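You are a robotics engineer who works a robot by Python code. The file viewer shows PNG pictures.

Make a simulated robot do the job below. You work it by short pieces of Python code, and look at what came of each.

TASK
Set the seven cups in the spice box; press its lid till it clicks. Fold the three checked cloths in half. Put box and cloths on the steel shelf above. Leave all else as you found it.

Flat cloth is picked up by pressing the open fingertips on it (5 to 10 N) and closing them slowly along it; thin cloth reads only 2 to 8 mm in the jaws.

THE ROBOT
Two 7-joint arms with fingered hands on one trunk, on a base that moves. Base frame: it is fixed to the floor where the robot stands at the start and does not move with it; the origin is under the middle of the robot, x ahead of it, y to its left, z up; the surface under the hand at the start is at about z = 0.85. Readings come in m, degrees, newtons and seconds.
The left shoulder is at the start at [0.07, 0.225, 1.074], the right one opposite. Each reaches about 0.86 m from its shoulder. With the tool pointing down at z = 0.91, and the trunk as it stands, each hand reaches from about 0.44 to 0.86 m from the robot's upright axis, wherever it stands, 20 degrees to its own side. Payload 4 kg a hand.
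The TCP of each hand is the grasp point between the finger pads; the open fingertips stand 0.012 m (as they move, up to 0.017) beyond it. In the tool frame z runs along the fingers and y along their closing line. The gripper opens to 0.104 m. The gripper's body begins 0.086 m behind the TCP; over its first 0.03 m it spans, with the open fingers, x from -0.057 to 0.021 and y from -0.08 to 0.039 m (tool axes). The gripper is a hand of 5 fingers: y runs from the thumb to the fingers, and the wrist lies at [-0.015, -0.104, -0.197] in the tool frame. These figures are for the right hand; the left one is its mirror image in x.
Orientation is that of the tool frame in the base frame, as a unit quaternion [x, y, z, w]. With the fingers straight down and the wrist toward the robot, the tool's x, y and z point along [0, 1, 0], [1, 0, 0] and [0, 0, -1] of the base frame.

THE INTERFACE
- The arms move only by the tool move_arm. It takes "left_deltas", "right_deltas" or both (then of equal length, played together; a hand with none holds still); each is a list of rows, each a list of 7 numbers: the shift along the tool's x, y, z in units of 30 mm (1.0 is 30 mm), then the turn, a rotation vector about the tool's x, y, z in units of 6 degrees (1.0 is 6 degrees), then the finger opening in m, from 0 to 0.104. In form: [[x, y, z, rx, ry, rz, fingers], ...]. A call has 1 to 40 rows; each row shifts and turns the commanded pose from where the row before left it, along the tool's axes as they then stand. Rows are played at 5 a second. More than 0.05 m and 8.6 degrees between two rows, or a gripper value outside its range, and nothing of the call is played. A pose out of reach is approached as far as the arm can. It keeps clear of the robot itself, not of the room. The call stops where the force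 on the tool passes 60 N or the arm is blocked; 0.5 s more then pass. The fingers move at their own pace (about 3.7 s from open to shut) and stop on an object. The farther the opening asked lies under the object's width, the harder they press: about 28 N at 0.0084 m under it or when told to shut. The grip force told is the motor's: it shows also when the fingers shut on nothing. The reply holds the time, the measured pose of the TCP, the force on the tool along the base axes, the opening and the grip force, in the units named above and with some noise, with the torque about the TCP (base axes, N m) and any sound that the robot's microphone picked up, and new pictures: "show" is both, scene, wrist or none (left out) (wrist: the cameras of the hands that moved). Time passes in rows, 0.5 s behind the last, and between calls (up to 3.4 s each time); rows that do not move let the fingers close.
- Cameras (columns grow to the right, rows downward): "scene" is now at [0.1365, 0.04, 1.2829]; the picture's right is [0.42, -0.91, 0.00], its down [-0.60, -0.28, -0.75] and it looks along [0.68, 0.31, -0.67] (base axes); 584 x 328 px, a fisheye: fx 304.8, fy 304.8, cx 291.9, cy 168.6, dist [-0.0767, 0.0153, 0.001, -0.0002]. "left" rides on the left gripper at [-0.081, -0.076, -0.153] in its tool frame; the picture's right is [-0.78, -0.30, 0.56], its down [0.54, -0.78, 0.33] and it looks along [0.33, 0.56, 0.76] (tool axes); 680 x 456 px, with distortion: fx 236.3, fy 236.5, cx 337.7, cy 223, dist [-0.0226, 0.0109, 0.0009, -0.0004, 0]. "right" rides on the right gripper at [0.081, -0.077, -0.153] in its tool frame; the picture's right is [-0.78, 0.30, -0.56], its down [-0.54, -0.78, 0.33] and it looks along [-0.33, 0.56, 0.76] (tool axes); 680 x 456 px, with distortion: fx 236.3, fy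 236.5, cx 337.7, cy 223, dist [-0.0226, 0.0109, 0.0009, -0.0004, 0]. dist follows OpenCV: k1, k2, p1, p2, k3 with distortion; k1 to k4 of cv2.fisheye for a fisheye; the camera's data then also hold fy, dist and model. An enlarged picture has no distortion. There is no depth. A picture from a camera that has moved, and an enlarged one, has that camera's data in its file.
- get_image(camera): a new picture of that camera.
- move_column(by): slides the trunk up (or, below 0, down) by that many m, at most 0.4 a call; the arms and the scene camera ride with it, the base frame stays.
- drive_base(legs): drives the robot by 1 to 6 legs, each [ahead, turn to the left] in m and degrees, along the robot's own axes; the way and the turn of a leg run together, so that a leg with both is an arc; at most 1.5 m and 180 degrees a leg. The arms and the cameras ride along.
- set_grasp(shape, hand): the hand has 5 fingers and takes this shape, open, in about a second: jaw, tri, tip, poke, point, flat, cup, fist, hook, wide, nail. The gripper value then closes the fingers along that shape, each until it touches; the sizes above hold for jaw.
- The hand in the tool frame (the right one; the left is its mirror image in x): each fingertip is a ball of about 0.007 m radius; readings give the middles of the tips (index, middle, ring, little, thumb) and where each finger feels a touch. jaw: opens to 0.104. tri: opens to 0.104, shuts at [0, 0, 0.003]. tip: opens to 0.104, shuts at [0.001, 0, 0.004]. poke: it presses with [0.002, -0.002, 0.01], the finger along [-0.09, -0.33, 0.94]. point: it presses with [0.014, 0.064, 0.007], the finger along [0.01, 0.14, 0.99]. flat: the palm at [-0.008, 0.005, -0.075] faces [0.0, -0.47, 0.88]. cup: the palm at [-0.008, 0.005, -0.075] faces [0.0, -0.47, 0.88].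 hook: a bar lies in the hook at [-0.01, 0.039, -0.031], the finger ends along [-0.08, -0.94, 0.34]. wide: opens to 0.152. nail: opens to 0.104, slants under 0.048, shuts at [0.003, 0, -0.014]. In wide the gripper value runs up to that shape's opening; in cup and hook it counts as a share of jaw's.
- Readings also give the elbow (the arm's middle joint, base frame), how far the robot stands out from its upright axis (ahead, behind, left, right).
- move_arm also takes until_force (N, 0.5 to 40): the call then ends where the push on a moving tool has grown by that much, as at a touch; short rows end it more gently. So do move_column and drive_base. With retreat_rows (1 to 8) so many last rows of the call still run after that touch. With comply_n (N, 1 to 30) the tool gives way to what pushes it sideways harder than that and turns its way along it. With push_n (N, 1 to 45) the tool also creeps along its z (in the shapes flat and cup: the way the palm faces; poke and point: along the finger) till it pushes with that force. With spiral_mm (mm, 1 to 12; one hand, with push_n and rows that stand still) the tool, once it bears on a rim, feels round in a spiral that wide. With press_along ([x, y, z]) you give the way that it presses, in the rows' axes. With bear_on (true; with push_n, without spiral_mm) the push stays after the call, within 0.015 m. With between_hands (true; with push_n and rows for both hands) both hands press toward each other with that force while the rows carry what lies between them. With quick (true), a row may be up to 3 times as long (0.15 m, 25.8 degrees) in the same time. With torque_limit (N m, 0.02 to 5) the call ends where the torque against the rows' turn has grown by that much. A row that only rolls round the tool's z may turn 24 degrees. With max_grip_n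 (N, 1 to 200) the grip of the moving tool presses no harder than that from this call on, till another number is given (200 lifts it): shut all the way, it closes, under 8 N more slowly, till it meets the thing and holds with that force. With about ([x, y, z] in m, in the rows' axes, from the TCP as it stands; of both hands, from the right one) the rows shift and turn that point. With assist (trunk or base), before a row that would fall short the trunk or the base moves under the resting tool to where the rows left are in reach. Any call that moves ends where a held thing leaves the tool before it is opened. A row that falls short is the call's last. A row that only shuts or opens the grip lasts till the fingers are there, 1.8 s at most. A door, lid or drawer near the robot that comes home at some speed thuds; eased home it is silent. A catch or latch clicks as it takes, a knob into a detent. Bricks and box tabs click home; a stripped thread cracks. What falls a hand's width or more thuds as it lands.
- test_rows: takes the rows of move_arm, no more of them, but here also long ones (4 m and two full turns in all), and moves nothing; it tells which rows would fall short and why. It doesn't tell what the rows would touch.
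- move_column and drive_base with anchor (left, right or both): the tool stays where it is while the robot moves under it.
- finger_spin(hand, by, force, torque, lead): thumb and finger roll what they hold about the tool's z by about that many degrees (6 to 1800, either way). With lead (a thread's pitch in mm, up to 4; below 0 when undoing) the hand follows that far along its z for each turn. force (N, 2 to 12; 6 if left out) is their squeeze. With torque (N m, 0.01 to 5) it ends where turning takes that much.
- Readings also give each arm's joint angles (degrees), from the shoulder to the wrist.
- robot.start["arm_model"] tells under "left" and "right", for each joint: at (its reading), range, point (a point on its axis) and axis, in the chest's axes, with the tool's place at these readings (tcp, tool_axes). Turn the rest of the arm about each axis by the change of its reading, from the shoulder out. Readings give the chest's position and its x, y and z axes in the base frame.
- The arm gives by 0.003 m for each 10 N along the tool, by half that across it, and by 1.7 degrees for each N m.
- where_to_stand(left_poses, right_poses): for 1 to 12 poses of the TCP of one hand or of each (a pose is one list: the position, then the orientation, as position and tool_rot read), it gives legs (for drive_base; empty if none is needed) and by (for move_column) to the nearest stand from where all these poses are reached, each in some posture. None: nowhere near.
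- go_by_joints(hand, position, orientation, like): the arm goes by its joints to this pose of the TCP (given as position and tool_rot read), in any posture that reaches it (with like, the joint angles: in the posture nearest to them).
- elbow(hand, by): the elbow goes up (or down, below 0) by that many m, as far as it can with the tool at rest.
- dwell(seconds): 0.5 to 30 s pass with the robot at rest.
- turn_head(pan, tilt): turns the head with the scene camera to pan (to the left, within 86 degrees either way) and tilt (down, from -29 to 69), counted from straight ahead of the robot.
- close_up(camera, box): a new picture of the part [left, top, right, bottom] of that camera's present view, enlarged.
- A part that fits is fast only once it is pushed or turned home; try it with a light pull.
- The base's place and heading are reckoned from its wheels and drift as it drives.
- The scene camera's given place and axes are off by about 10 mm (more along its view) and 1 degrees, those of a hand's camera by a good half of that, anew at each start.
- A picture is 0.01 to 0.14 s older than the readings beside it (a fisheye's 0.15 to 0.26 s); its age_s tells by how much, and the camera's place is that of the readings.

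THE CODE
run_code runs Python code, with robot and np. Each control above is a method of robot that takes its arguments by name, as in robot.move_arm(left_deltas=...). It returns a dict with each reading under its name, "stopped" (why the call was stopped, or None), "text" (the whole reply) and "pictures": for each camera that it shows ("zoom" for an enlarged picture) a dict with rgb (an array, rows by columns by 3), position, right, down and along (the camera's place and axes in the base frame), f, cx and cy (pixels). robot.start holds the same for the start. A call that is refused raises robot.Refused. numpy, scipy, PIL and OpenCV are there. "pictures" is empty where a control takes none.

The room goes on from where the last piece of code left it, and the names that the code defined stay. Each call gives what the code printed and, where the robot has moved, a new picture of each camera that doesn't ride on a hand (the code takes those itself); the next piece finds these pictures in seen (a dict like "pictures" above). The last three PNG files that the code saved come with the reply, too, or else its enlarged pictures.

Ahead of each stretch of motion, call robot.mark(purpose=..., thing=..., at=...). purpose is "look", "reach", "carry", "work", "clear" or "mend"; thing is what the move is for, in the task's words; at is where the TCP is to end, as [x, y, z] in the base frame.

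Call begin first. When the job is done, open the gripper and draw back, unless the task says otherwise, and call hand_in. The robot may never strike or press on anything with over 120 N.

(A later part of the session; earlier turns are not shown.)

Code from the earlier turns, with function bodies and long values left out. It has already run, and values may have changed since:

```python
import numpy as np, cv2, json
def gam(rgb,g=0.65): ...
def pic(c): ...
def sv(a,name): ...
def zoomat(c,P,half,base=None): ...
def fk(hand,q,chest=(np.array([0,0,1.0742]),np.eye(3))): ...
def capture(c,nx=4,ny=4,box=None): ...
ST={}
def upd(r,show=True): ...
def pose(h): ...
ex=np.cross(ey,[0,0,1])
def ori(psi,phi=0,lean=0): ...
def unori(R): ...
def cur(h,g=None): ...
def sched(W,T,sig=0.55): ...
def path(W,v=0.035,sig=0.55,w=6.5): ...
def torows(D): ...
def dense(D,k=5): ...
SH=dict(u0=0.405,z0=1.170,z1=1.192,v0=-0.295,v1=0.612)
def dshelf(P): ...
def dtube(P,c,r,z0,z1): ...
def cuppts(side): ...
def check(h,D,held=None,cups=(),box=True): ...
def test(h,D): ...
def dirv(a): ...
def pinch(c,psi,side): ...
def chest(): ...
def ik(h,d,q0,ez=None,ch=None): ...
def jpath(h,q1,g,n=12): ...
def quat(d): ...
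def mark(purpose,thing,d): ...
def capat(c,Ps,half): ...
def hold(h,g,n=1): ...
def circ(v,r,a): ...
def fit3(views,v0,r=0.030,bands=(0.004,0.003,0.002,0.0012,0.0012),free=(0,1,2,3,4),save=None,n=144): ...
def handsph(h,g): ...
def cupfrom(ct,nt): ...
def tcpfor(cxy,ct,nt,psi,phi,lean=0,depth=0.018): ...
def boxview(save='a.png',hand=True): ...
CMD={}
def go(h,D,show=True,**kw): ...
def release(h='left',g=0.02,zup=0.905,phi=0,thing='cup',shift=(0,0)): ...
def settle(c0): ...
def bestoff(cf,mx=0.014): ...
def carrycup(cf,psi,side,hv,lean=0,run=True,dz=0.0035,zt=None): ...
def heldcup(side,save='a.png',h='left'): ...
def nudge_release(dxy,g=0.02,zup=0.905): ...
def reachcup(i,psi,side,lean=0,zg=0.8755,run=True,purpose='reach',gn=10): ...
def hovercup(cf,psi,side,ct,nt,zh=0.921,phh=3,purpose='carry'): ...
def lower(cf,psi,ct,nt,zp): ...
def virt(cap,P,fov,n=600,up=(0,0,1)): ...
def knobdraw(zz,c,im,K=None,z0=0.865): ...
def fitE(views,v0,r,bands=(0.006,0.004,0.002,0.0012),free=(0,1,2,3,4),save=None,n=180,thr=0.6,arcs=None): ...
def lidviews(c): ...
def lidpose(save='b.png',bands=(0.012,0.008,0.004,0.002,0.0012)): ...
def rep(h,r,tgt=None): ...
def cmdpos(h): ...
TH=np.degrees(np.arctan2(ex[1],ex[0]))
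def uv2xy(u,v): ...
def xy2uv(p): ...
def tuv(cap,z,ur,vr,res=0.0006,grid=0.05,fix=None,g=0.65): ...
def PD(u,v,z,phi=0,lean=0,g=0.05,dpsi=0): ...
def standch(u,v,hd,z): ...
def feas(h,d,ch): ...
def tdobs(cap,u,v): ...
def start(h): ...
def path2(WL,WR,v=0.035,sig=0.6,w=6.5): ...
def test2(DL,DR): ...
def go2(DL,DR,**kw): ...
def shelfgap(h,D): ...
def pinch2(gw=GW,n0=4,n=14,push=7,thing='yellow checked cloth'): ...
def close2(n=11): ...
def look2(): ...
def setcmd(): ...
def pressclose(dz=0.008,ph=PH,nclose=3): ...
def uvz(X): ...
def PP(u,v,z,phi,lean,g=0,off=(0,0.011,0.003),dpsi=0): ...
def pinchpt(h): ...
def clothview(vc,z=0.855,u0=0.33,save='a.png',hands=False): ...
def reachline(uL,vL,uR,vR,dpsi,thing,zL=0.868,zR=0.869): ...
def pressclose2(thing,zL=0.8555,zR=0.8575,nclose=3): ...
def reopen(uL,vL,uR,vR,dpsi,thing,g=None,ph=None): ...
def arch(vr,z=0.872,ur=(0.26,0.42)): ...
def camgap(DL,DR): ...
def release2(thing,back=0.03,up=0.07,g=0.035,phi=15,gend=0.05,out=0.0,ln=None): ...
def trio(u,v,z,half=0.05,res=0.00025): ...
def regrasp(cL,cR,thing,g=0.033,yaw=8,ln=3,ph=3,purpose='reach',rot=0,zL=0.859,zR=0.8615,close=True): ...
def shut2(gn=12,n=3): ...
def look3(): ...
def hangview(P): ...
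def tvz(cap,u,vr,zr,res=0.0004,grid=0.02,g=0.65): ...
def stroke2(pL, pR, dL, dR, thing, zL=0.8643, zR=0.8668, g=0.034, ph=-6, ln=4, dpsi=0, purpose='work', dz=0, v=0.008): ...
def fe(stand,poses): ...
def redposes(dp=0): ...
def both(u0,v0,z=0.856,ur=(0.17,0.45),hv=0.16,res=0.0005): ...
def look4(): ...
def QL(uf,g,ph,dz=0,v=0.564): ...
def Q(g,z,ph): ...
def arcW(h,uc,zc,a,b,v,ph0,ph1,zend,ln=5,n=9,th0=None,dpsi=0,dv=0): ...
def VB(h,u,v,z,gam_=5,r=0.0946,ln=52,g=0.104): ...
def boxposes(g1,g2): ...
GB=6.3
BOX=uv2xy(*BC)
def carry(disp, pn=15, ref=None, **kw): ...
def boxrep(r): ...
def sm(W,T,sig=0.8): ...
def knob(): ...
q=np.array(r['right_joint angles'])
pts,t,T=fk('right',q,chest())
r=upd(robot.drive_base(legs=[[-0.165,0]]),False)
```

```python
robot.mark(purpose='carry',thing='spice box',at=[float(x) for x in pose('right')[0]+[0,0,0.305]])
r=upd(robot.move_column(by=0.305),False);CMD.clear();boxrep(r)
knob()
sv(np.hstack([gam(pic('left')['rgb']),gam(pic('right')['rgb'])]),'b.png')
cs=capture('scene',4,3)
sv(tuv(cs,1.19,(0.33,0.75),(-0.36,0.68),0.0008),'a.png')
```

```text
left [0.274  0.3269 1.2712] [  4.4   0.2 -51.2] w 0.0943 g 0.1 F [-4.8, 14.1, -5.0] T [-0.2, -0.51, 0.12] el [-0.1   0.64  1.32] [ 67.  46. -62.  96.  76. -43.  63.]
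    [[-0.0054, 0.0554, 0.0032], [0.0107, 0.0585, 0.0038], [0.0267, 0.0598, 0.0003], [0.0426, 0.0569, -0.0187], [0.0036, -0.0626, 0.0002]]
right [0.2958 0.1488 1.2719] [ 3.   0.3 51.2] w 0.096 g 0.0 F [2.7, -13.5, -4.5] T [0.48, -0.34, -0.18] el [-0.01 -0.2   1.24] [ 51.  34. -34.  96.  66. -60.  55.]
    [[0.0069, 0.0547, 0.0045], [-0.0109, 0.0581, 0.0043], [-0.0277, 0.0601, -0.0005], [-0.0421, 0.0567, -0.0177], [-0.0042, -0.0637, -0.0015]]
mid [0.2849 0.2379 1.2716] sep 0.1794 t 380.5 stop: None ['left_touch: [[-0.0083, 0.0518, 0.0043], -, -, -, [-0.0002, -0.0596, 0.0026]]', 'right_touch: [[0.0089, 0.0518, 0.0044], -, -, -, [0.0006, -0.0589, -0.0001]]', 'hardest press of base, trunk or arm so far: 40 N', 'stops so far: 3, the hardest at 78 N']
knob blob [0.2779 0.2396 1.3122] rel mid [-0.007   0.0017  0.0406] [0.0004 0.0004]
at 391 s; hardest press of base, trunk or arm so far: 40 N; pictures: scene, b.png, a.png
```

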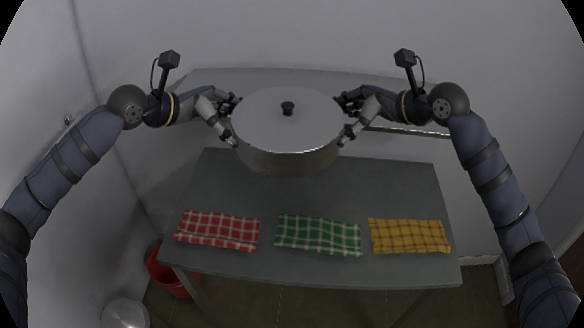

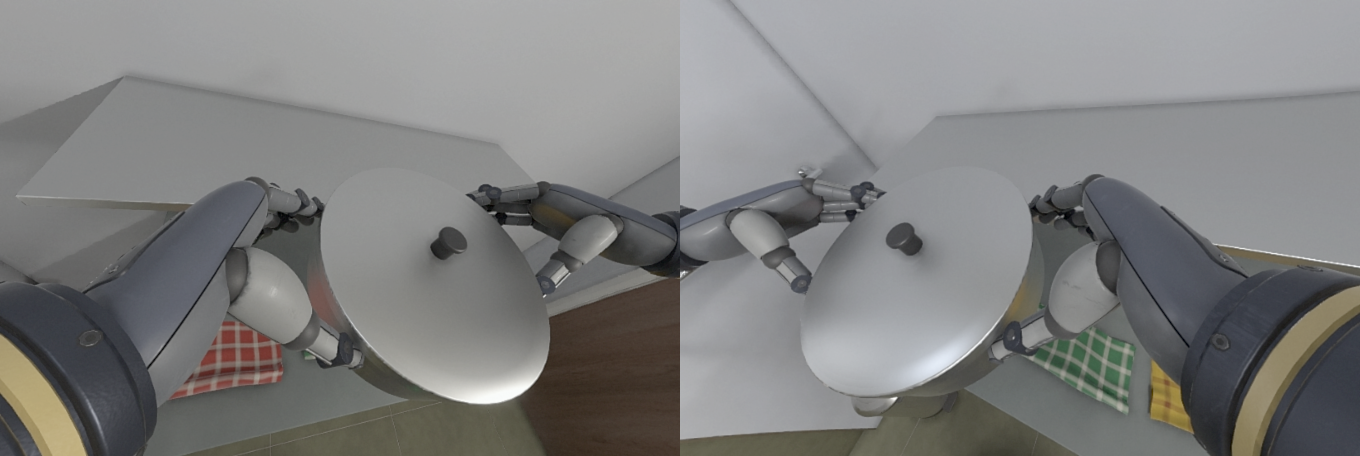

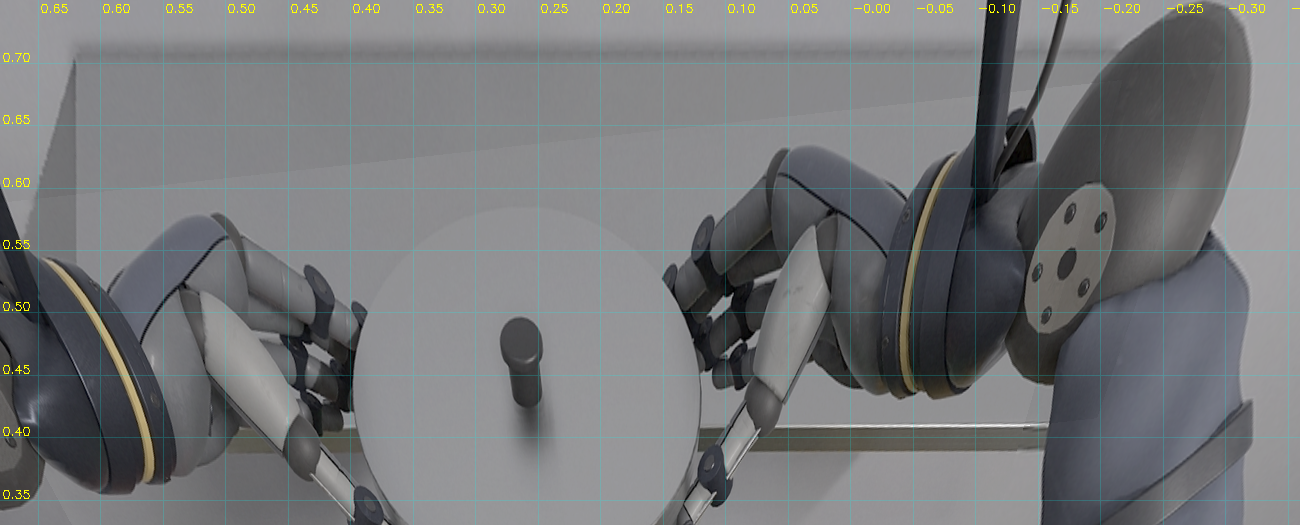

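```python
robot.mark(purpose='carry',thing='spice box',at=[float(x) for x in VB('right',0.575,0.215,1.232,2.6)[:3]])
r=upd(robot.drive_base(legs=[[0.168,-4.0]]),False);CMD.clear();boxrep(r)
print(xy2uv(np.array(r['robot x, y, heading'][:2])),r['robot x, y, heading'][2]-TH)
if r['stopped'] is None:
    ORI={h:pose(h)[1] for h in('left','right')}
    m=uvz((pose('left')[0]+pose('right')[0])/2);du,dv,dz=0.575-m[0],0.217-m[1],1.232-m[2];print(du,dv,dz)
    d=sm([(0,0,0),(du*0.85,dv*0.85,-0.008),(du,dv,dz+0.016),(du,dv,dz)],[6,2,4],0.8);d=np.vstack([d,d[-1],d[-1]])
    r=carry(d,pn=16)
    knob()
    sv(np.hstack([gam(pic('left')['rgb']),gam(pic('right')['rgb'])]),'b.png')
    sv(gam(zoomat('scene',(pose('left')[0]+pose('right')[0])/2,80)['rgb']),'a.png')
```

```text
left [0.4517 0.2956 1.272 ] [  0.1   0.  -51.2] w 0.096 g 0.1 F [-5.0, 14.2, -5.0] T [-0.34, -0.39, -0.06] el [0.1  0.64 1.32] [ 67.  46. -61.  96.  77. -43.  62.]
    [[-0.0062, 0.0581, 0.0027], [0.0107, 0.0585, 0.0038], [0.0267, 0.0598, 0.0003], [0.0426, 0.0569, -0.0187], [0.0032, -0.0603, 0.0001]]
right [0.4624 0.1165 1.2732] [-1.   0.3 51.2] w 0.096 g 0.0 F [3.4, -13.5, -1.7] T [-0.02, -0.21, -0.1] el [ 0.14 -0.21  1.24] [ 51.  34. -34.  96.  66. -60.  55.]
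    [[0.0069, 0.0547, 0.0045], [-0.0109, 0.0581, 0.0043], [-0.0277, 0.0601, -0.0005], [-0.0421, 0.0567, -0.0177], [-0.0041, -0.0622, -0.0007]]
mid [0.457  0.2061 1.2726] sep 0.1795 t 397.9 stop: None ['left_touch: [[-0.0094, 0.0543, 0.0012], -, -, -, [0.0008, -0.0578, 0.0024]]', 'right_touch: [[0.0088, 0.0521, 0.0036], -, -, -, [-0.0004, -0.0596, 0.0001]]', 'hardest press of base, trunk or arm so far: 40 N', 'stops so far: 3, the hardest at 78 N']
[-0.18001761  0.17636698] 2.850747262783943
0.11799999999999994 0.010899999999999993 -0.04059999999999997
test: every row is in reach
left fingertips at the last pose, as now bent (base frame): [[0.643, 0.265, 1.238], [0.643, 0.275, 1.224], [0.644, 0.288, 1.214], [0.641, 0.313, 1.213], [0.524, 0.273, 1.231]]
right fingertips at the last pose, as now bent (base frame): [[0.638, 0.114, 1.238], [0.642, 0.103, 1.
left [0.5693 0.3084 1.2338] [  0.1  -0.6 -51.5] w 0.0938 g 0.1 F [-3.0, 16.1, 1.1] T [0.11, 0.12, -0.09] el [0.16 0.55 1.31] [ 70.  27. -57.  57.  91. -45.  31.]
    [[-0.0063, 0.0586, 0.0032], [0.0107, 0.0585, 0.0038], [0.0267, 0.0598, 0.0003], [0.0426, 0.0569, -0.0187], [0.0013, -0.0611, 0.0006]]
right [0.58   0.1297 1.2349] [-0.7 -0.1 51.4] w 0.0955 g 0.0 F [4.8, -15.3, 0.0] T [0.34, -0.09, 0.1] el [ 0.19 -0.13  1.27] [ 62.  19. -35.  57.  72. -54.  30.]
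    [[0.0069, 0.0547, 0.0045], [-0.0109, 0.0581, 0.0043], [-0.0277, 0.0601, -0.0005], [-0.0421, 0.0567, -0.0177], [-0.0021, -0.0639, -0.0009]]
mid [0.5746 0.2191 1.2344] sep 0.179 t 402.9 stop: None ['left_touch: [[-0.0101, 0.0538, -0.0008], -, -, -, [-0.0008, -0.0583, 0.0038]]', 'right_touch: [[0.0084, 0.0532, 0.0043], -, -, -, [0.0011, -0.0606, 0.0018]]', 'hardest press of base, trunk or arm so far: 40 N', 'stops so far: 3, the hardest at 78 N']
knob blob [0.5687 0.2208 1.2754] rel mid [-0.0059  0.0017  0.041 ] [0.0006 0.0006]
at 408 s; hardest press of base, trunk or arm so far: 40 N; pictures: scene, b.png, a.png
```

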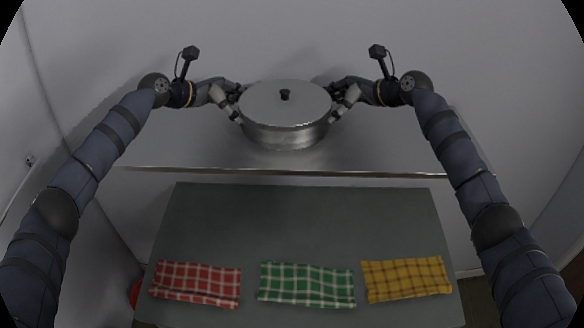

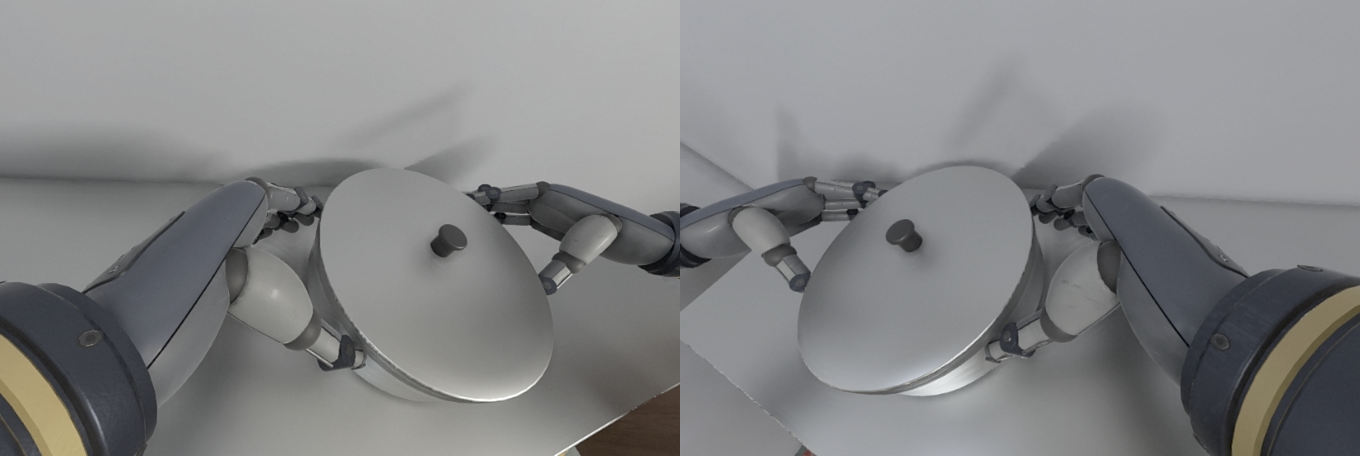

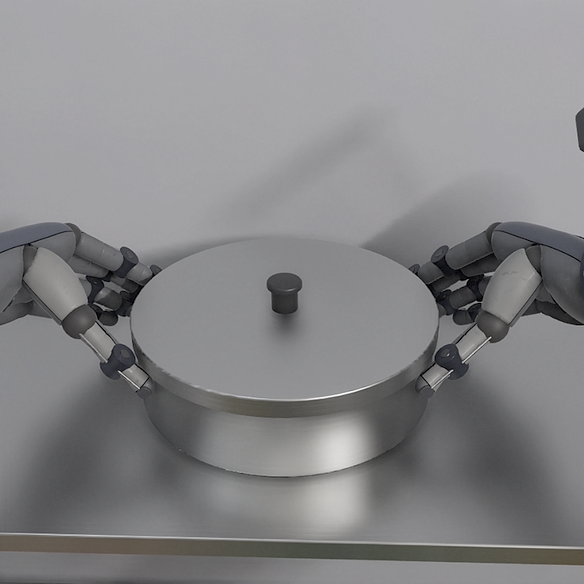

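```python
ORI={h:pose(h)[1] for h in('left','right')}
prof=sm([(0,0,0),(0,0.002,-0.002),(0,0.016,-0.002),(0,0.045,0.004),(-0.02,0.055,0.03)],[1.5,3,2,2],0.6)
rows={}
for h,s in(('left',1),('right',-1)):
    P=prof[:,:1]*np.r_[dirv(TH+2.8),0]+s*prof[:,1:2]*np.r_[dirv(TH+92.8),0]+prof[:,2:3]*np.array([0,0,1.])
    rows[h]=[[float(x) for x in np.r_[ORI[h].T@d/0.03,0,0,0,0.104]] for d in np.diff(P,axis=0)]
robot.mark(purpose='clear',thing='spice box',at=[float(x) for x in pose('right')[0]+[-0.02,-0.05,0.03]])
r=upd(robot.move_arm(left_deltas=rows['left'],right_deltas=rows['right']),False);CMD.clear();setcmd();boxrep(r)
sv(gam(zoomat('scene',PD(0.57,0.22,1.23)[:3],70)['rgb']),'a.png')
def rg(uc,vl,vr): return [('grasp',PD(uc,vl,0.86,3,-3,0,-8),PD(uc,vr,0.86,3,3,0,8)),('hang',PD(uc+0.02,vl,1.02,10,-5,0),PD(uc+0.02,vr,1.02,10,5,0))]
def ly(u0,vl,vr,ph=22): return [('land',PD(u0,vl,1.345,ph,-5,0),PD(u0,vr,1.345,ph,5,0)),('end',PD(u0-0.16,vl,1.213,22,-5,0),PD(u0-0.16,vr,1.213,22,5,0))]
for hd in(10,16,22):
    print('heading',hd);fe((-0.18,0.176,hd,1.16),rg(0.255,0.565,0.362));fe((-0.18,0.176,hd,1.43),ly(0.605,0.567,0.37,28))
```

```text
left [0.5457 0.3537 1.264 ] [  0.4   0.2 -51.6] w 0.101 g 0.1 F [-3.1, 0.6, -2.5] T [-0.34, -0.54, 0.37] el [0.14 0.59 1.31] [ 69.  35. -54.  65.  92. -48.  32.]
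    [[-0.0063, 0.0555, 0.0043], [0.0107, 0.0585, 0.0038], [0.0267, 0.0598, 0.0003], [0.0426, 0.0569, -0.0187], [-0.001, -0.06, 0.0023]]
right [0.5601 0.0831 1.2645] [-0.2  0.5 51.6] w 0.101 g 0.1 F [0.5, -0.2, -1.0] T [0.3, -0.32, -0.07] el [ 0.18 -0.16  1.27] [ 61.  26. -32.  65.  75. -59.  31.]
    [[0.0064, 0.0564, 0.0024], [-0.0109, 0.0581, 0.0043], [-0.0277, 0.0601, -0.0005], [-0.0421, 0.0567, -0.0177], [0.0001, -0.0606, 0.0018]]
mid [0.5529 0.2184 1.2643] sep 0.2709 t 411.1 stop: None ['hardest press of base, trunk or arm so far: 40 N', 'stops so far: 3, the hardest at 78 N']
heading 10
  grasp l q=[ 60.  78. -77. 116.  59. -41.  32.] e=0.0 m=28 el=[-0.13  0.74  1.12] | r q=[  84.    1. -104.  103.   42.  -88.  112.] e=0.0 m=24 el=[0.25 0.04 1.12]
  hang l q=[ 53.  77. -42. 122.  68. -61.  36.] e=0.0 m=22 el=[-0.13  0.74  1.12] | r q=[  82.   -1.  -78.  105.   36. -114.   99.] e=0.0 m=1 el=[0.25 0.05 1.12]
  land l q=[ 80.  27. -53.  47.  63. -41.   2.] e=0.0 m=45 el=[0.12 0.59 1.39] | r q=[ 80. -14. -48.  38.  -1. -62.  57.] e=0.0 m=9 el=[0.22 0.11 1.39]
  end l q=[ 77.  58. -85.  93.  49. -31.  46.] e=0.0 m=51 el=[-0.01  0.71  1.39] | r q=[ 83.   2. -95.  81.  25. -82.  98.] e=0.0 m=25 el=[0.25 0.03 1.39]
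heading 16
  grasp l q=[ 46.  65. -56. 112.  59. -51.  23.] e=0.0 m=32 el=[-0.14  0.72  1.06] | r q=[  84.    8. -104.  108.   41.  -91.  115.] e=0.0 m=24 el=[0.27 0.05 1.12]
  hang l q=[ 69.  68. -58. 118.  67. -62.  35.] e=0.0 m=26 el=[-0.13  0.74  1.12] | r q=[  85.    6.  -79.  110.   41. -115.  105.] e=0.1 m=0 el=[0.27 0.05 1.13]
  land l q=[ 80.   9. -30.  32.  50. -44. -13.] e=0.0 m=30 el=[0.13 0.54 1.39] | r q=[ 81.   0. -61.  51.  10. -69.  64.] e=0.0 m=23 el=[0.26 0.08 1.39]
  end l q=[ 64.  45. -63.  87.  50. -39.  30.] e=0.0 m=57 el=[-0.02  0.69  1.33] | r q=[ 83.  11. -95.  87.  24. -86. 100.] e=0.0 m=29 el=[0.27 0.03 1.39]
heading 22
  grasp l q=[ 57.  57. -68. 108.  60. -51.  22.] e=0.0 m=36 el=[-0.14  0.72  1.06] | r q=[  84.   14. -104.  113.   41.  -94.  118.] e=0.0 m=21 el=[0.29 0.06 1.12]
  hang l q=[ 75.  59. -65. 113.  67. -61.  34.] e=0.0 m=31 el=[-0.13  0.73  1.12] | r q=[  89.   13.  -83.  115.   47. -115.  112.] e=0.1 m=0 el=[0.29 0.06 1.16]
  land l q=[ 89.  -5.  -2.   8.  34. -37. -30.] e=5.1 m=6 el=[0.12 0.51 1.45] | r q=[ 81.  12. -65.  62.  14. -74.  68.] e=0.0 m=35 el=[0.29 0.07 1.39]
  end l q=[ 67.  36. -67.  80.  53. -39.  26.] e=0.0 m=59 el=[-0.03  0.67  1.33] | r q=[ 83.  19. -94.  94.  24. -89. 102.] e=0.0 m=26 el=[0.3  0.03 1.39]
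at 411 s; hardest press of base, trunk or arm so far: 40 N; pictures: scene, a.png
```

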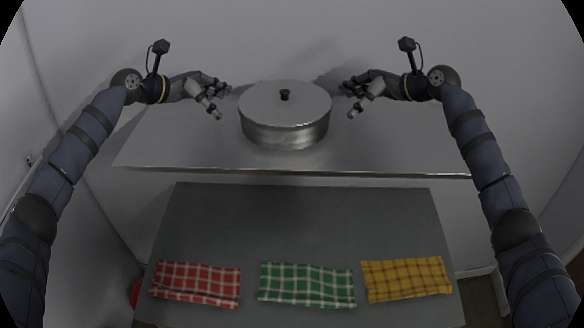

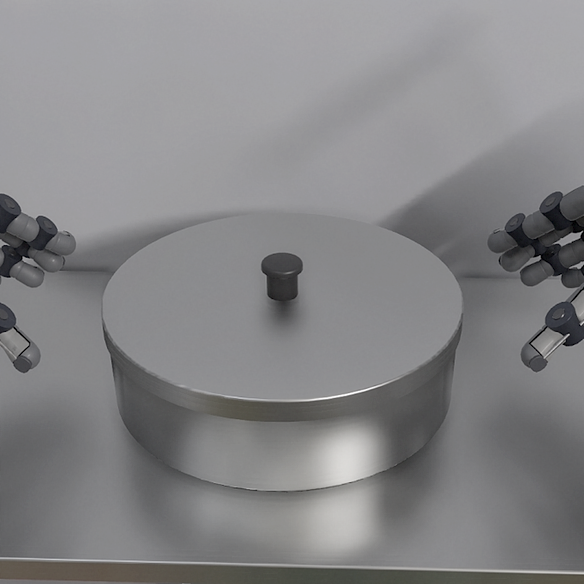

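```python
def basest(): return xy2uv(np.array(ST['robot x, y, heading'][:2])),ST['robot x, y, heading'][2]-TH
def relpose(h,dist,lat,z,ph,ln,g,yaw=0):
    b,hd=basest();s=1 if h=='left' else -1;p=b+dist*dirv(hd)+lat*dirv(hd+90);return PD(p[0],p[1],z,ph,-s*ln,g,hd+yaw)
def boxgap(h,D):
    m=9
    for d in dense(D):
        R=ori(*d[3:6]);c,r=handsph(h,d[6]);s=1 if h=='left' else -1
        c=np.vstack([c,[[s*x,d[6]/2+0.007,z] for x,z in((0.011,0.004),(0.028,0),(0.043,-0.013))]]);r=np.r_[r,[0.009]*3]
        P=d[:3]+c@R.T;m=min(m,(dtube(P,BOX,0.104,1.19,1.262)-r).min())
    return round(float(m),4)
BOX=uv2xy(0.571,0.221);SH['z1']=1.196;SH['u0']=0.402;print(SH)
W=[[start('left'),relpose('left',0.63,0.145,1.275,6,38,0.07),relpose('left',0.545,0.135,1.27,16,18,0.034,-6)],
   [start('right'),relpose('right',0.63,-0.125,1.275,6,38,0.07),relpose('right',0.545,-0.085,1.27,16,18,0.034,-3)]]
DL,DR=path2(*W,0.03,sig=0.7)
print(len(DL),camgap(DL,DR),shelfgap('left',DL),shelfgap('right',DR),boxgap('left',DL),boxgap('right',DR))
if test2(DL,DR):
    mark('clear','spice box',DR[-1]);r=go2(DL,DR)
    robot.mark(purpose='reach',thing='red checked cloth',at=[float(x) for x in PD(0.25,0.565,0.86)[:3]])
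    r=upd(robot.drive_base(legs=[[-0.085,17.0]]),False);CMD.clear();setcmd();print(r['stopped'],basest())
    gp=[shelfgap(h,np.linspace(cur(h),cur(h)-[0,0,0.29,0,0,0,0],12)) for h in('left','right')];print(gp,[uvz(np.array(r[h+'_elbow'])) for h in('left','right')])
    if r['stopped'] is None and min(gp)>0.03:
        r=upd(robot.move_column(by=-0.27),False);CMD.clear();setcmd();boxrep(r)
        cs=clothview(0.46,z=0.856,u0=0.30)
```

```text
{'u0': 0.402, 'z0': 1.17, 'z1': 1.196, 'v0': -0.295, 'v1': 0.612}
11 0.1669 0.0348 0.0357 0.0221 0.0226
test: every row is in reach
left uvz [0.3586 0.3381 1.2695] [ -6.2  16.  -18.1] err [ 1.1 -0.2 -0.5] w 0.0319 g 0.1 F [-1.5, 0.3, -0.5] el [0.05 0.68 1.35] q [ 69.  57. -64. 125.  47. -62.  68.]
right uvz [0.3685 0.1173 1.2703] [-3.  16.1 17.8] err [ 0.  -1.2  0.3] w 0.0324 g 0.0 F [-0.9, -1.3, 0.8] el [ 0.15 -0.22  1.26] q [ 56.  36. -48. 126.  30. -88.  70.]
t 413.6 stop: None ['hardest press of base, trunk or arm so far: 40 N', 'stops so far: 3, the hardest at 78 N']
None (array([-0.26009996,  0.15842075]), np.float64(20.15074726278394))
[0.1653, 0.0772] [array([-0.1888,  0.7102,  1.345 ]), array([ 0.1643, -0.1187,  1.261 ])]
left [0.2021 0.4731 1.0005] [ 11.1  16.1 -18.2] w 0.0343 g 0.1 F [-2.2, 0.5, -1.1] T [-0.1, -0.37, 0.04] el [-0.19  0.71  1.08] [ 69.  57. -63. 125.  47. -62.  68.]
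    [[-0.0056, 0.0245, 0.0036], [0.0116, 0.0241, 0.0042], [0.027, 0.0253, 0.0011], [0.0425, 0.0264, -0.0127], [-0.0002, -0.0258, 0.0033]]
right [0.2779 0.2664 1.0007] [14.2 16.1 17.8] w 0.0355 g 0.1 F [1.2, -0.3, 1.3] T [0.12, 0.15, -0.01] el [ 0.16 -0.12  0.99] [ 56.  36. -48. 126.  30. -87.  70.]
    [[0.006, 0.0241, 0.0029], [-0.0111, 0.0244, 0.0038], [-0.0263, 0.0248, 0.001], [-0.0415, 0.0269, -0.0125], [-0.0003, -0.0241, 0.0031]]
mid [0.24   0.3697 1.0006] sep 0.2202 t 419.1 stop: None ['hardest press of base, trunk or arm so far: 40 N', 'stops so far: 3, the hardest at 78 N']
at 419 s; hardest press of base, trunk or arm so far: 40 N; pictures: scene, a.png
```

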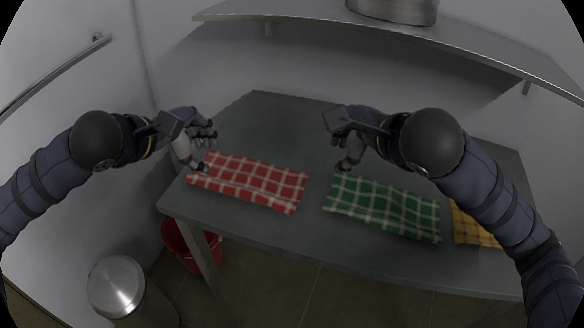

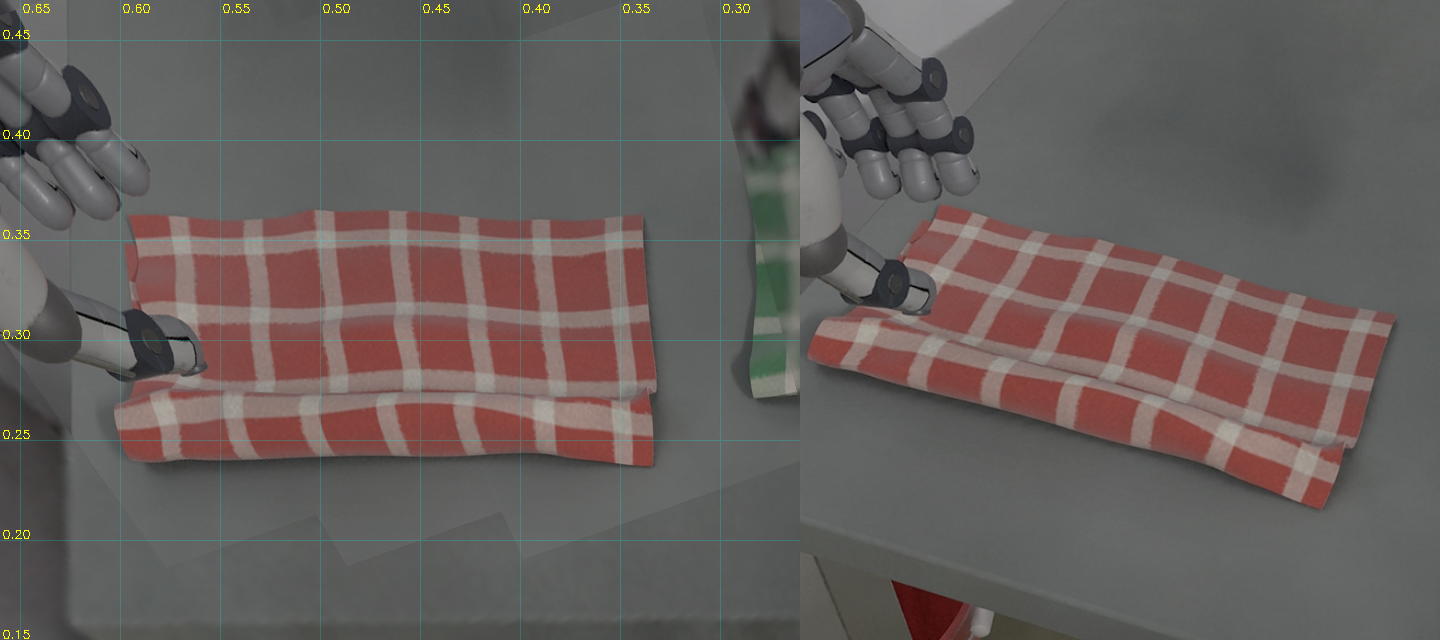

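```python
def tubegrasp(cL,cR,thing,g=0.031,yaw=5,ln=3,ph=3,rot=0,zL=0.8635,zR=0.866,zh=0.90,purpose='reach',via=None):
    W=[]
    for i,(h,s,c,z) in enumerate((('left',1,cL,zL),('right',-1,cR,zR))):
        dps=rot-s*yaw
        W.append([start(h)]+([via[i]] if via else [])+[PD(*c,zh+0.012,ph+1,-s*ln,g,dps),PD(*c,0.88,ph,-s*ln,g,dps),PD(*c,z,ph,-s*ln,g,dps)])
    DL,DR=path2(*W,([0.03] if via else [])+[0.028,0.014,0.006],sig=0.6);print(len(DL),shelfgap('left',DL),shelfgap('right',DR),camgap(DL,DR))
    if test2(DL,DR) and camgap(DL,DR)>0.05:
        mark(purpose,thing,DL[-1]);return go2(DL,DR)
r=tubegrasp((0.2455,0.567),(0.2455,0.364),'red checked cloth')
if r: look4()
```

```text
14 0.2006 0.129 0.0726
test: every row is in reach
left uvz [0.2457 0.5677 0.8629] [-7.9  2.8 -3.2] err [ 0.2  0.7 -0.6] w 0.0322 g 0.1 F [0.0, 0.8, 1.0] el [-0.16  0.7   1.06] q [ 68.  51. -73.  94.  66. -51.  21.]
right uvz [0.2458 0.3643 0.8653] [2.3 3.3 2.9] err [ 0.3  0.3 -0.7] w 0.0331 g 0.0 F [0.3, 0.2, 1.3] el [0.17 0.03 0.99] q [  62.   12.  -73.  100.   22. -102.   86.]
t 421.9 stop: None ['hardest press of base, trunk or arm so far: 40 N', 'stops so far: 3, the hardest at 78 N']
at 422 s; hardest press of base, trunk or arm so far: 40 N; pictures: scene, b.png, c.png
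```

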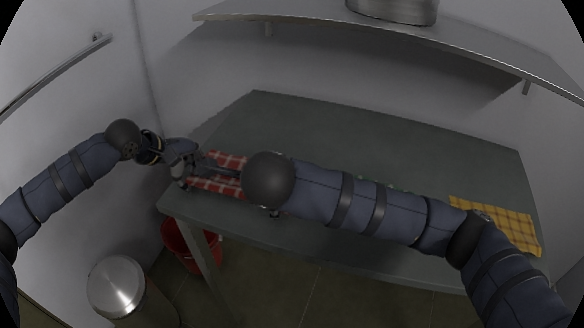

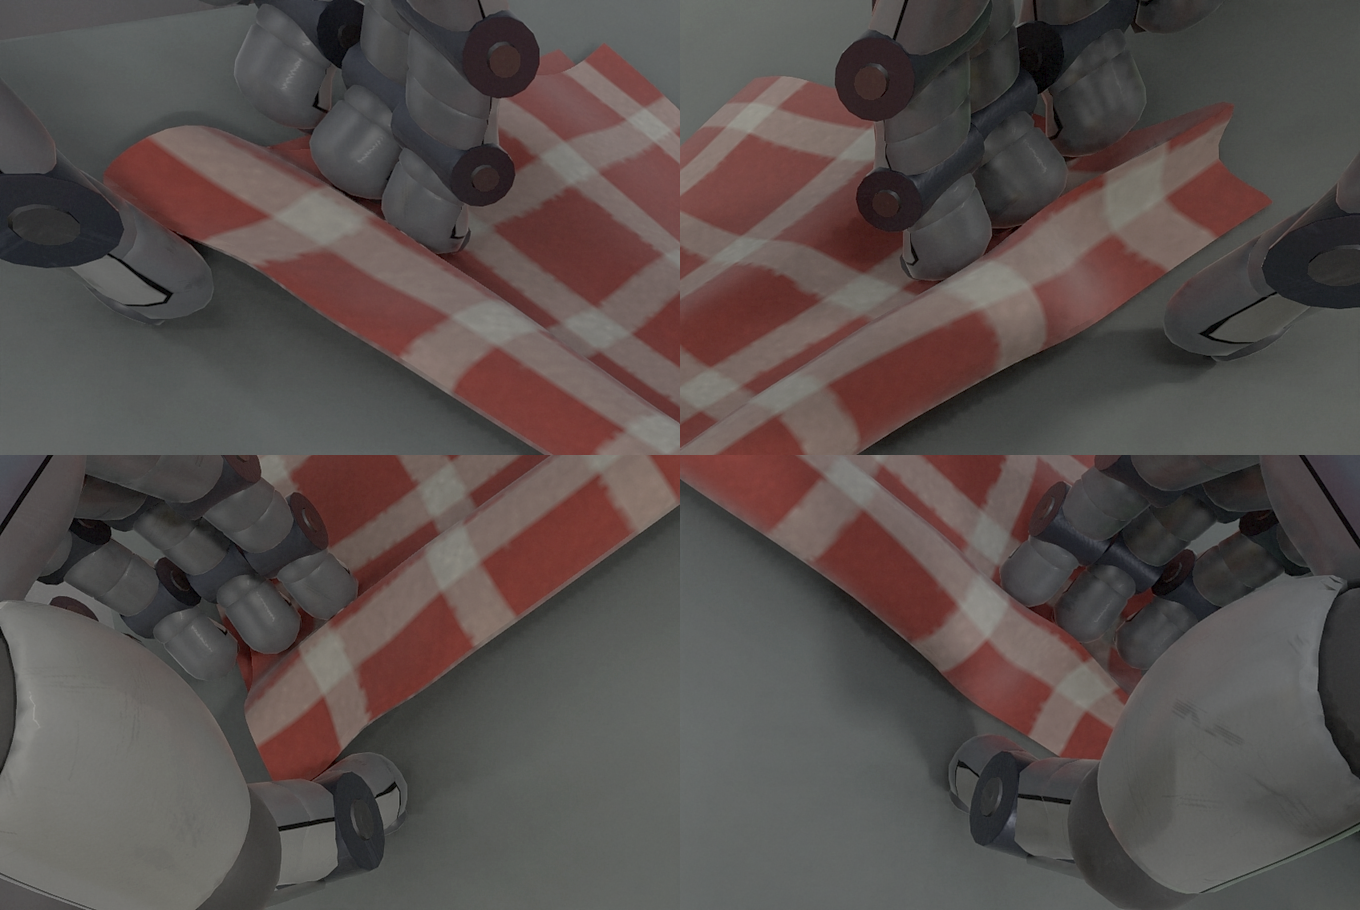

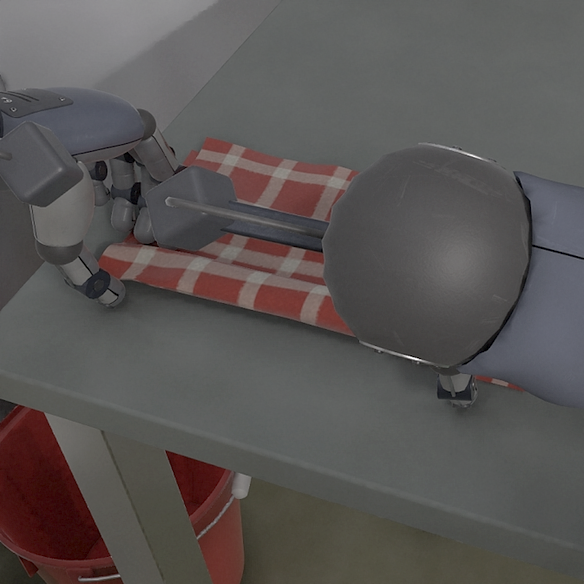

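```python
def shutlift(thing,du=0.002,dz=-0.002,lift=0.04,narrow=0.003,gn=12,ph=8,ln=5,rot=0):
    D=[]
    for h,s in(('left',1),('right',-1)):
        a=start(h);b=a.copy();b[:2]+=du*ex[:2];b[2]+=dz;c=b.copy();c[6]=0
        D.append(np.vstack([a,b,c,c,c]))
    mark('reach',thing,D[0][-1]);r=go2(*D,max_grip_n=gn);print(r['left_fingertips'],r['right_fingertips'])
    if r['stopped'] or min(r['left_grip_width'],r['right_grip_width'])<0.002 or max(r['left_grip_width'],r['right_grip_width'])>0.016: return r
    D=[]
    for h,s in(('left',1),('right',-1)):
        a=start(h);u,v=xy2uv(a);D.append(sched([a,PD(u+0.012,v-s*narrow,a[2]+lift,ph,-s*ln,0,rot-s*2)],[4],0.6))
    if test2(*D): mark('carry',thing,D[0][-1]);r=go2(*D,max_grip_n=gn);print(r['left_fingertips'],r['right_fingertips'])
    return r
r=shutlift('red checked cloth');look4()
```

```text
left uvz [0.2476 0.5678 0.8634] [-7.9  3.  -3.2] err [0.1 0.8 1.9] w 0.0 g 11.3 F [-0.9, 0.3, 4.4] el [-0.16  0.7   1.06] q [ 68.  51. -73.  94.  66. -51.  20.]
right uvz [0.248  0.3647 0.8662] [2.3 3.3 3. ] err [0.5 0.7 2.2] w 0.0 g 12.2 F [0.6, 1.2, 6.0] el [0.17 0.03 0.99] q [  62.   12.  -72.   99.   23. -102.   86.]
t 424.6 stop: None ['hardest press of base, trunk or arm so far: 40 N', 'stops so far: 3, the hardest at 78 N']
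[[-0.0083, 0.0031, 0.004], [0.0113, 0.0051, 0.003], [0.0275, 0.0002, -0.0001], [0.0428, 0.002, -0.0128], [-0.0016, -0.0115, 0.0029]] [[0.0048, 0.0039, 0.0056], [-0.0123, 0.0057, 0.005], [-0.0282, 0.0, 0.0002], [-0.0436, 0.0017, -0.0126], [-0.0005, -0.0083, 0.0053]]
at 425 s; hardest press of base, trunk or arm so far: 40 N; pictures: scene, b.png, c.png
```

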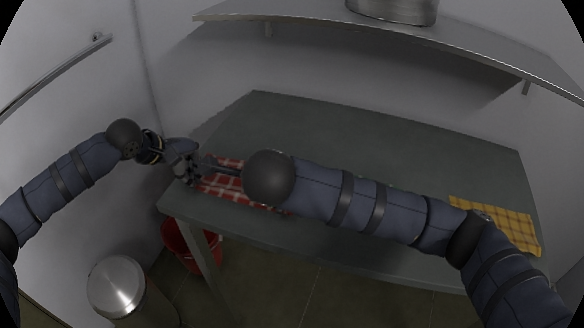

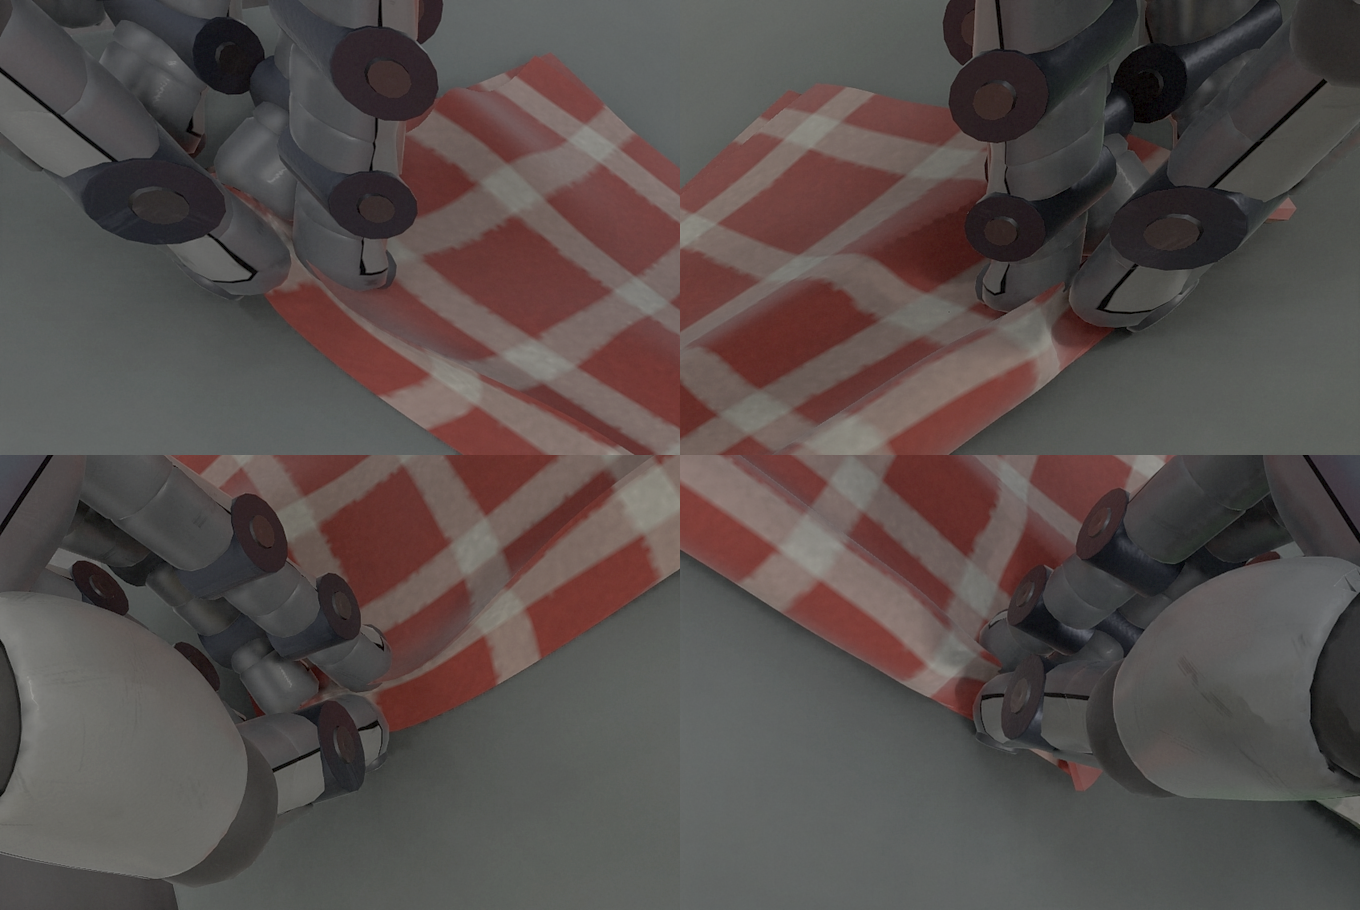

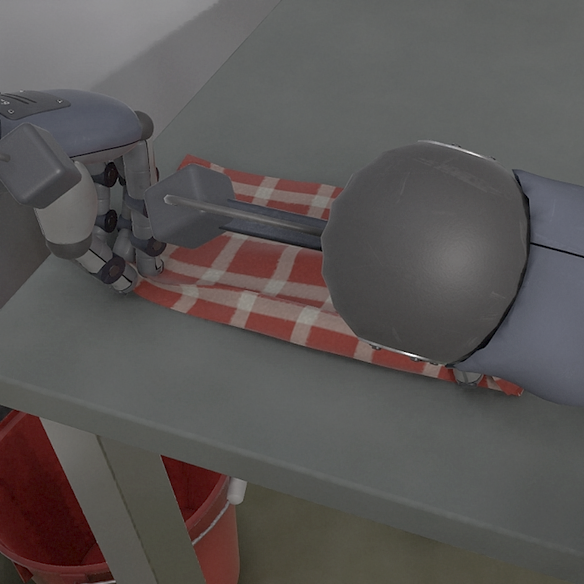

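```python
def testlift(thing,lift=0.04,narrow=0.004,gn=12,ph=8,ln=5,rot=0,du=0.02):
    D=[]
    for h,s in(('left',1),('right',-1)):
        a=start(h);u,v=xy2uv(a);D.append(sched([a,PD(u+du,v-s*narrow,a[2]+lift,ph,-s*ln,0,rot-s*3)],[4],0.6))
    print(camgap(*D))
    if test2(*D): mark('carry',thing,D[0][-1]);r=go2(*D,max_grip_n=gn);print(r['left_fingertips'],r['right_fingertips']);return r
r=testlift('red checked cloth');look4()
```

```text
0.0708
test: every row is in reach
left uvz [0.2679 0.5645 0.9005] [-5.8  7.8 -4.9] err [ 0.5  1.5 -1. ] w 0.0 g 12.4 F [-0.8, -1.4, -0.6] el [-0.16  0.7   1.06] q [ 69.  50. -71.  94.  65. -50.  24.]
right uvz [0.2674 0.3684 0.9034] [0.2 7.9 4.8] err [-0.1  0.4 -0.6] w 0.0 g 12.0 F [0.8, -0.5, 0.6] el [0.18 0.03 1.  ] q [  65.   11.  -71.  100.   20. -103.   86.]
t 426.3 stop: None ['hardest press of base, trunk or arm so far: 40 N', 'stops so far: 3, the hardest at 78 N']
[[-0.0079, 0.004, 0.0052], [0.0113, 0.0051, 0.003], [0.0275, 0.0002, -0.0001], [0.0428, 0.002, -0.0128], [-0.0005, -0.009, 0.0031]] [[0.0048, 0.0039, 0.0056], [-0.0123, 0.0057, 0.005], [-0.0282, 0.0, 0.0002], [-0.0436, 0.0017, -0.0126], [-0.0005, -0.0083, 0.0053]]
at 426 s; hardest press of base, trunk or arm so far: 40 N; pictures: scene, b.png, c.png
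```

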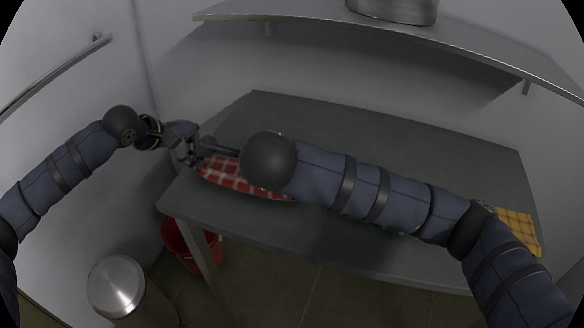

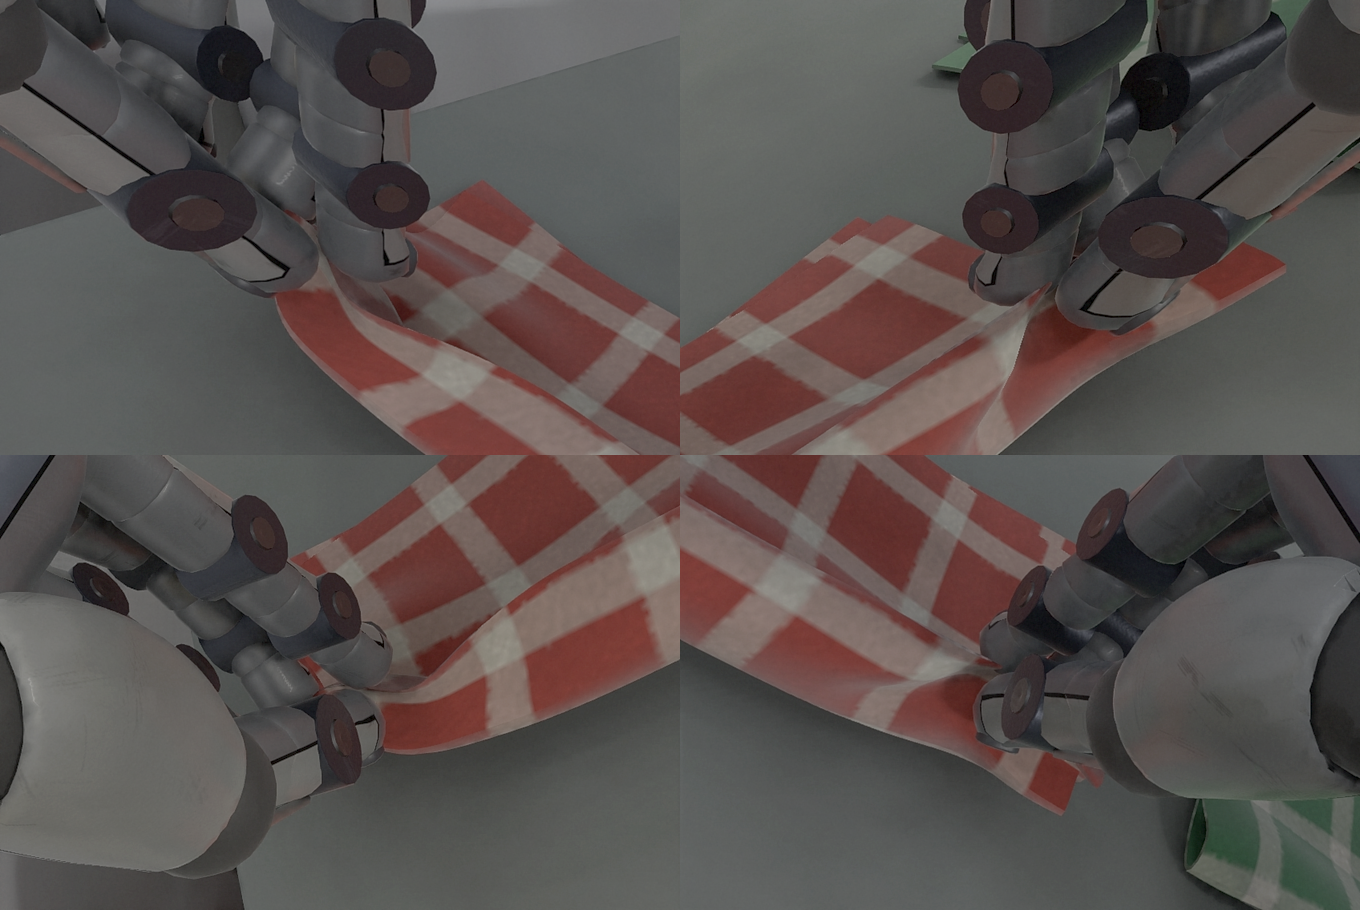

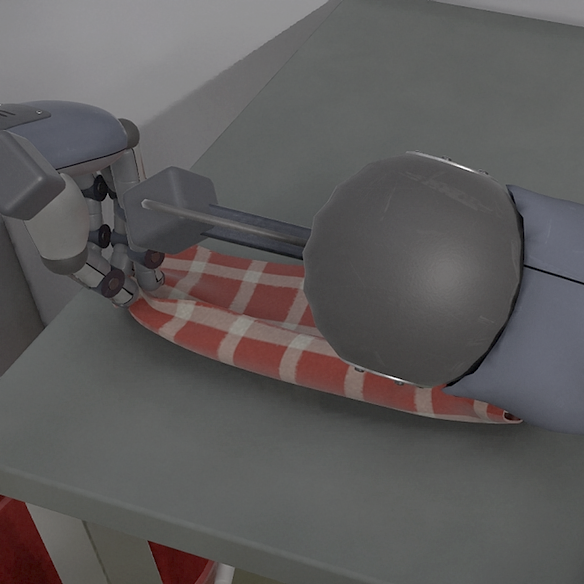

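```python
def hangup(vL,vR,thing,u=0.325,z=1.055,ph=24,yaw=2,rot=0,uR=None):
    W=[]
    for h,s,v,uu in(('left',1,vL,u),('right',-1,vR,u if uR is None else uR)):
        W.append([start(h),PD(uu-0.012,v,0.975,(8+ph)/2,-s*5,0,rot-s*yaw),PD(uu,v,z,ph,-s*5,0,rot-s*yaw)])
    DL,DR=path2(*W,[0.016,0.02],sig=0.9);print(len(DL),shelfgap('left',DL),shelfgap('right',DR),camgap(DL,DR))
    if test2(DL,DR): mark('carry',thing,DL[-1]);return go2(DL,DR,max_grip_n=12)
r=hangup(0.5665,0.366,'red checked cloth')
if r and not r['stopped']:
    gp=[shelfgap(h,np.linspace(cur(h),cur(h)+[0,0,0.305,0,0,0,0],12)) for h in('left','right')];print(gp,r['trunk travel left (down, up)'])
    sv(gam(zoomat('scene',PD(0.325,0.466,0.98)[:3],75)['rgb']),'a.png')
    if min(gp)>0.025:
        robot.mark(purpose='carry',thing='red checked cloth',at=[float(x) for x in pose('left')[0]+[0,0,0.305]])
        r=upd(robot.move_column(by=0.305),False);CMD.clear();setcmd();boxrep(r)
        sv(np.hstack([gam(pic('left')['rgb']),gam(pic('right')['rgb'])]),'b.png')
```

```text
15 0.0818 0.0818 0.0708
test: every row is in reach
left uvz [0.3256 0.5674 1.0538] [-4.9 23.9 -5.2] err [ 0.7  0.9 -1.2] w 0.0 g 12.4 F [-0.7, -0.1, -2.5] el [-0.13  0.69  1.1 ] q [ 78.  47. -64.  91.  66. -49.  24.]
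right uvz [0.3253 0.3664 1.0545] [-0.8 24.1  5.1] err [ 0.3  0.4 -0.5] w 0.0 g 12.0 F [-0.3, 1.2, 1.3] el [0.2  0.04 1.08] q [  79.   11.  -68.   98.   17. -105.   80.]
t 429.5 stop: None ['hardest press of base, trunk or arm so far: 40 N', 'stops so far: 3, the hardest at 78 N']
[0.0529, 0.0534] [-0.631, 0.309]
left [0.3258 0.5675 1.3581] [-4.9 23.9 -5.2] w 0.0 g 11.6 F [-1.1, -0.2, -0.3] T [0.0, -0.23, 0.12] el [-0.13  0.69  1.4 ] [ 79.  48. -65.  91.  66. -48.  24.]
    [[-0.0079, 0.004, 0.0052], [0.0113, 0.0051, 0.003], [0.0275, 0.0002, -0.0001], [0.0428, 0.002, -0.0128], [-0.0005, -0.009, 0.0031]]
right [0.3255 0.3666 1.3585] [-0.8 24.1  5.1] w 0.0 g 12.0 F [-0.8, 0.1, -0.1] T [0.15, -0.13, -0.14] el [0.2  0.04 1.39] [  80.   12.  -69.   98.   18. -105.   80.]
    [[0.0048, 0.0039, 0.0056], [-0.0123, 0.0057, 0.005], [-0.0282, 0.0, 0.0002], [-0.0436, 0.0017, -0.0126], [-0.0005, -0.0083, 0.0053]]
mid [0.3256 0.4671 1.3583] sep 0.2009 t 435.0 stop: None ['hardest press of base, trunk or arm so far: 40 N', 'stops so far: 3, the hardest at 78 N']
at 436 s; hardest press of base, trunk or arm so far: 40 N; pictures: scene, a.png, b.png
```

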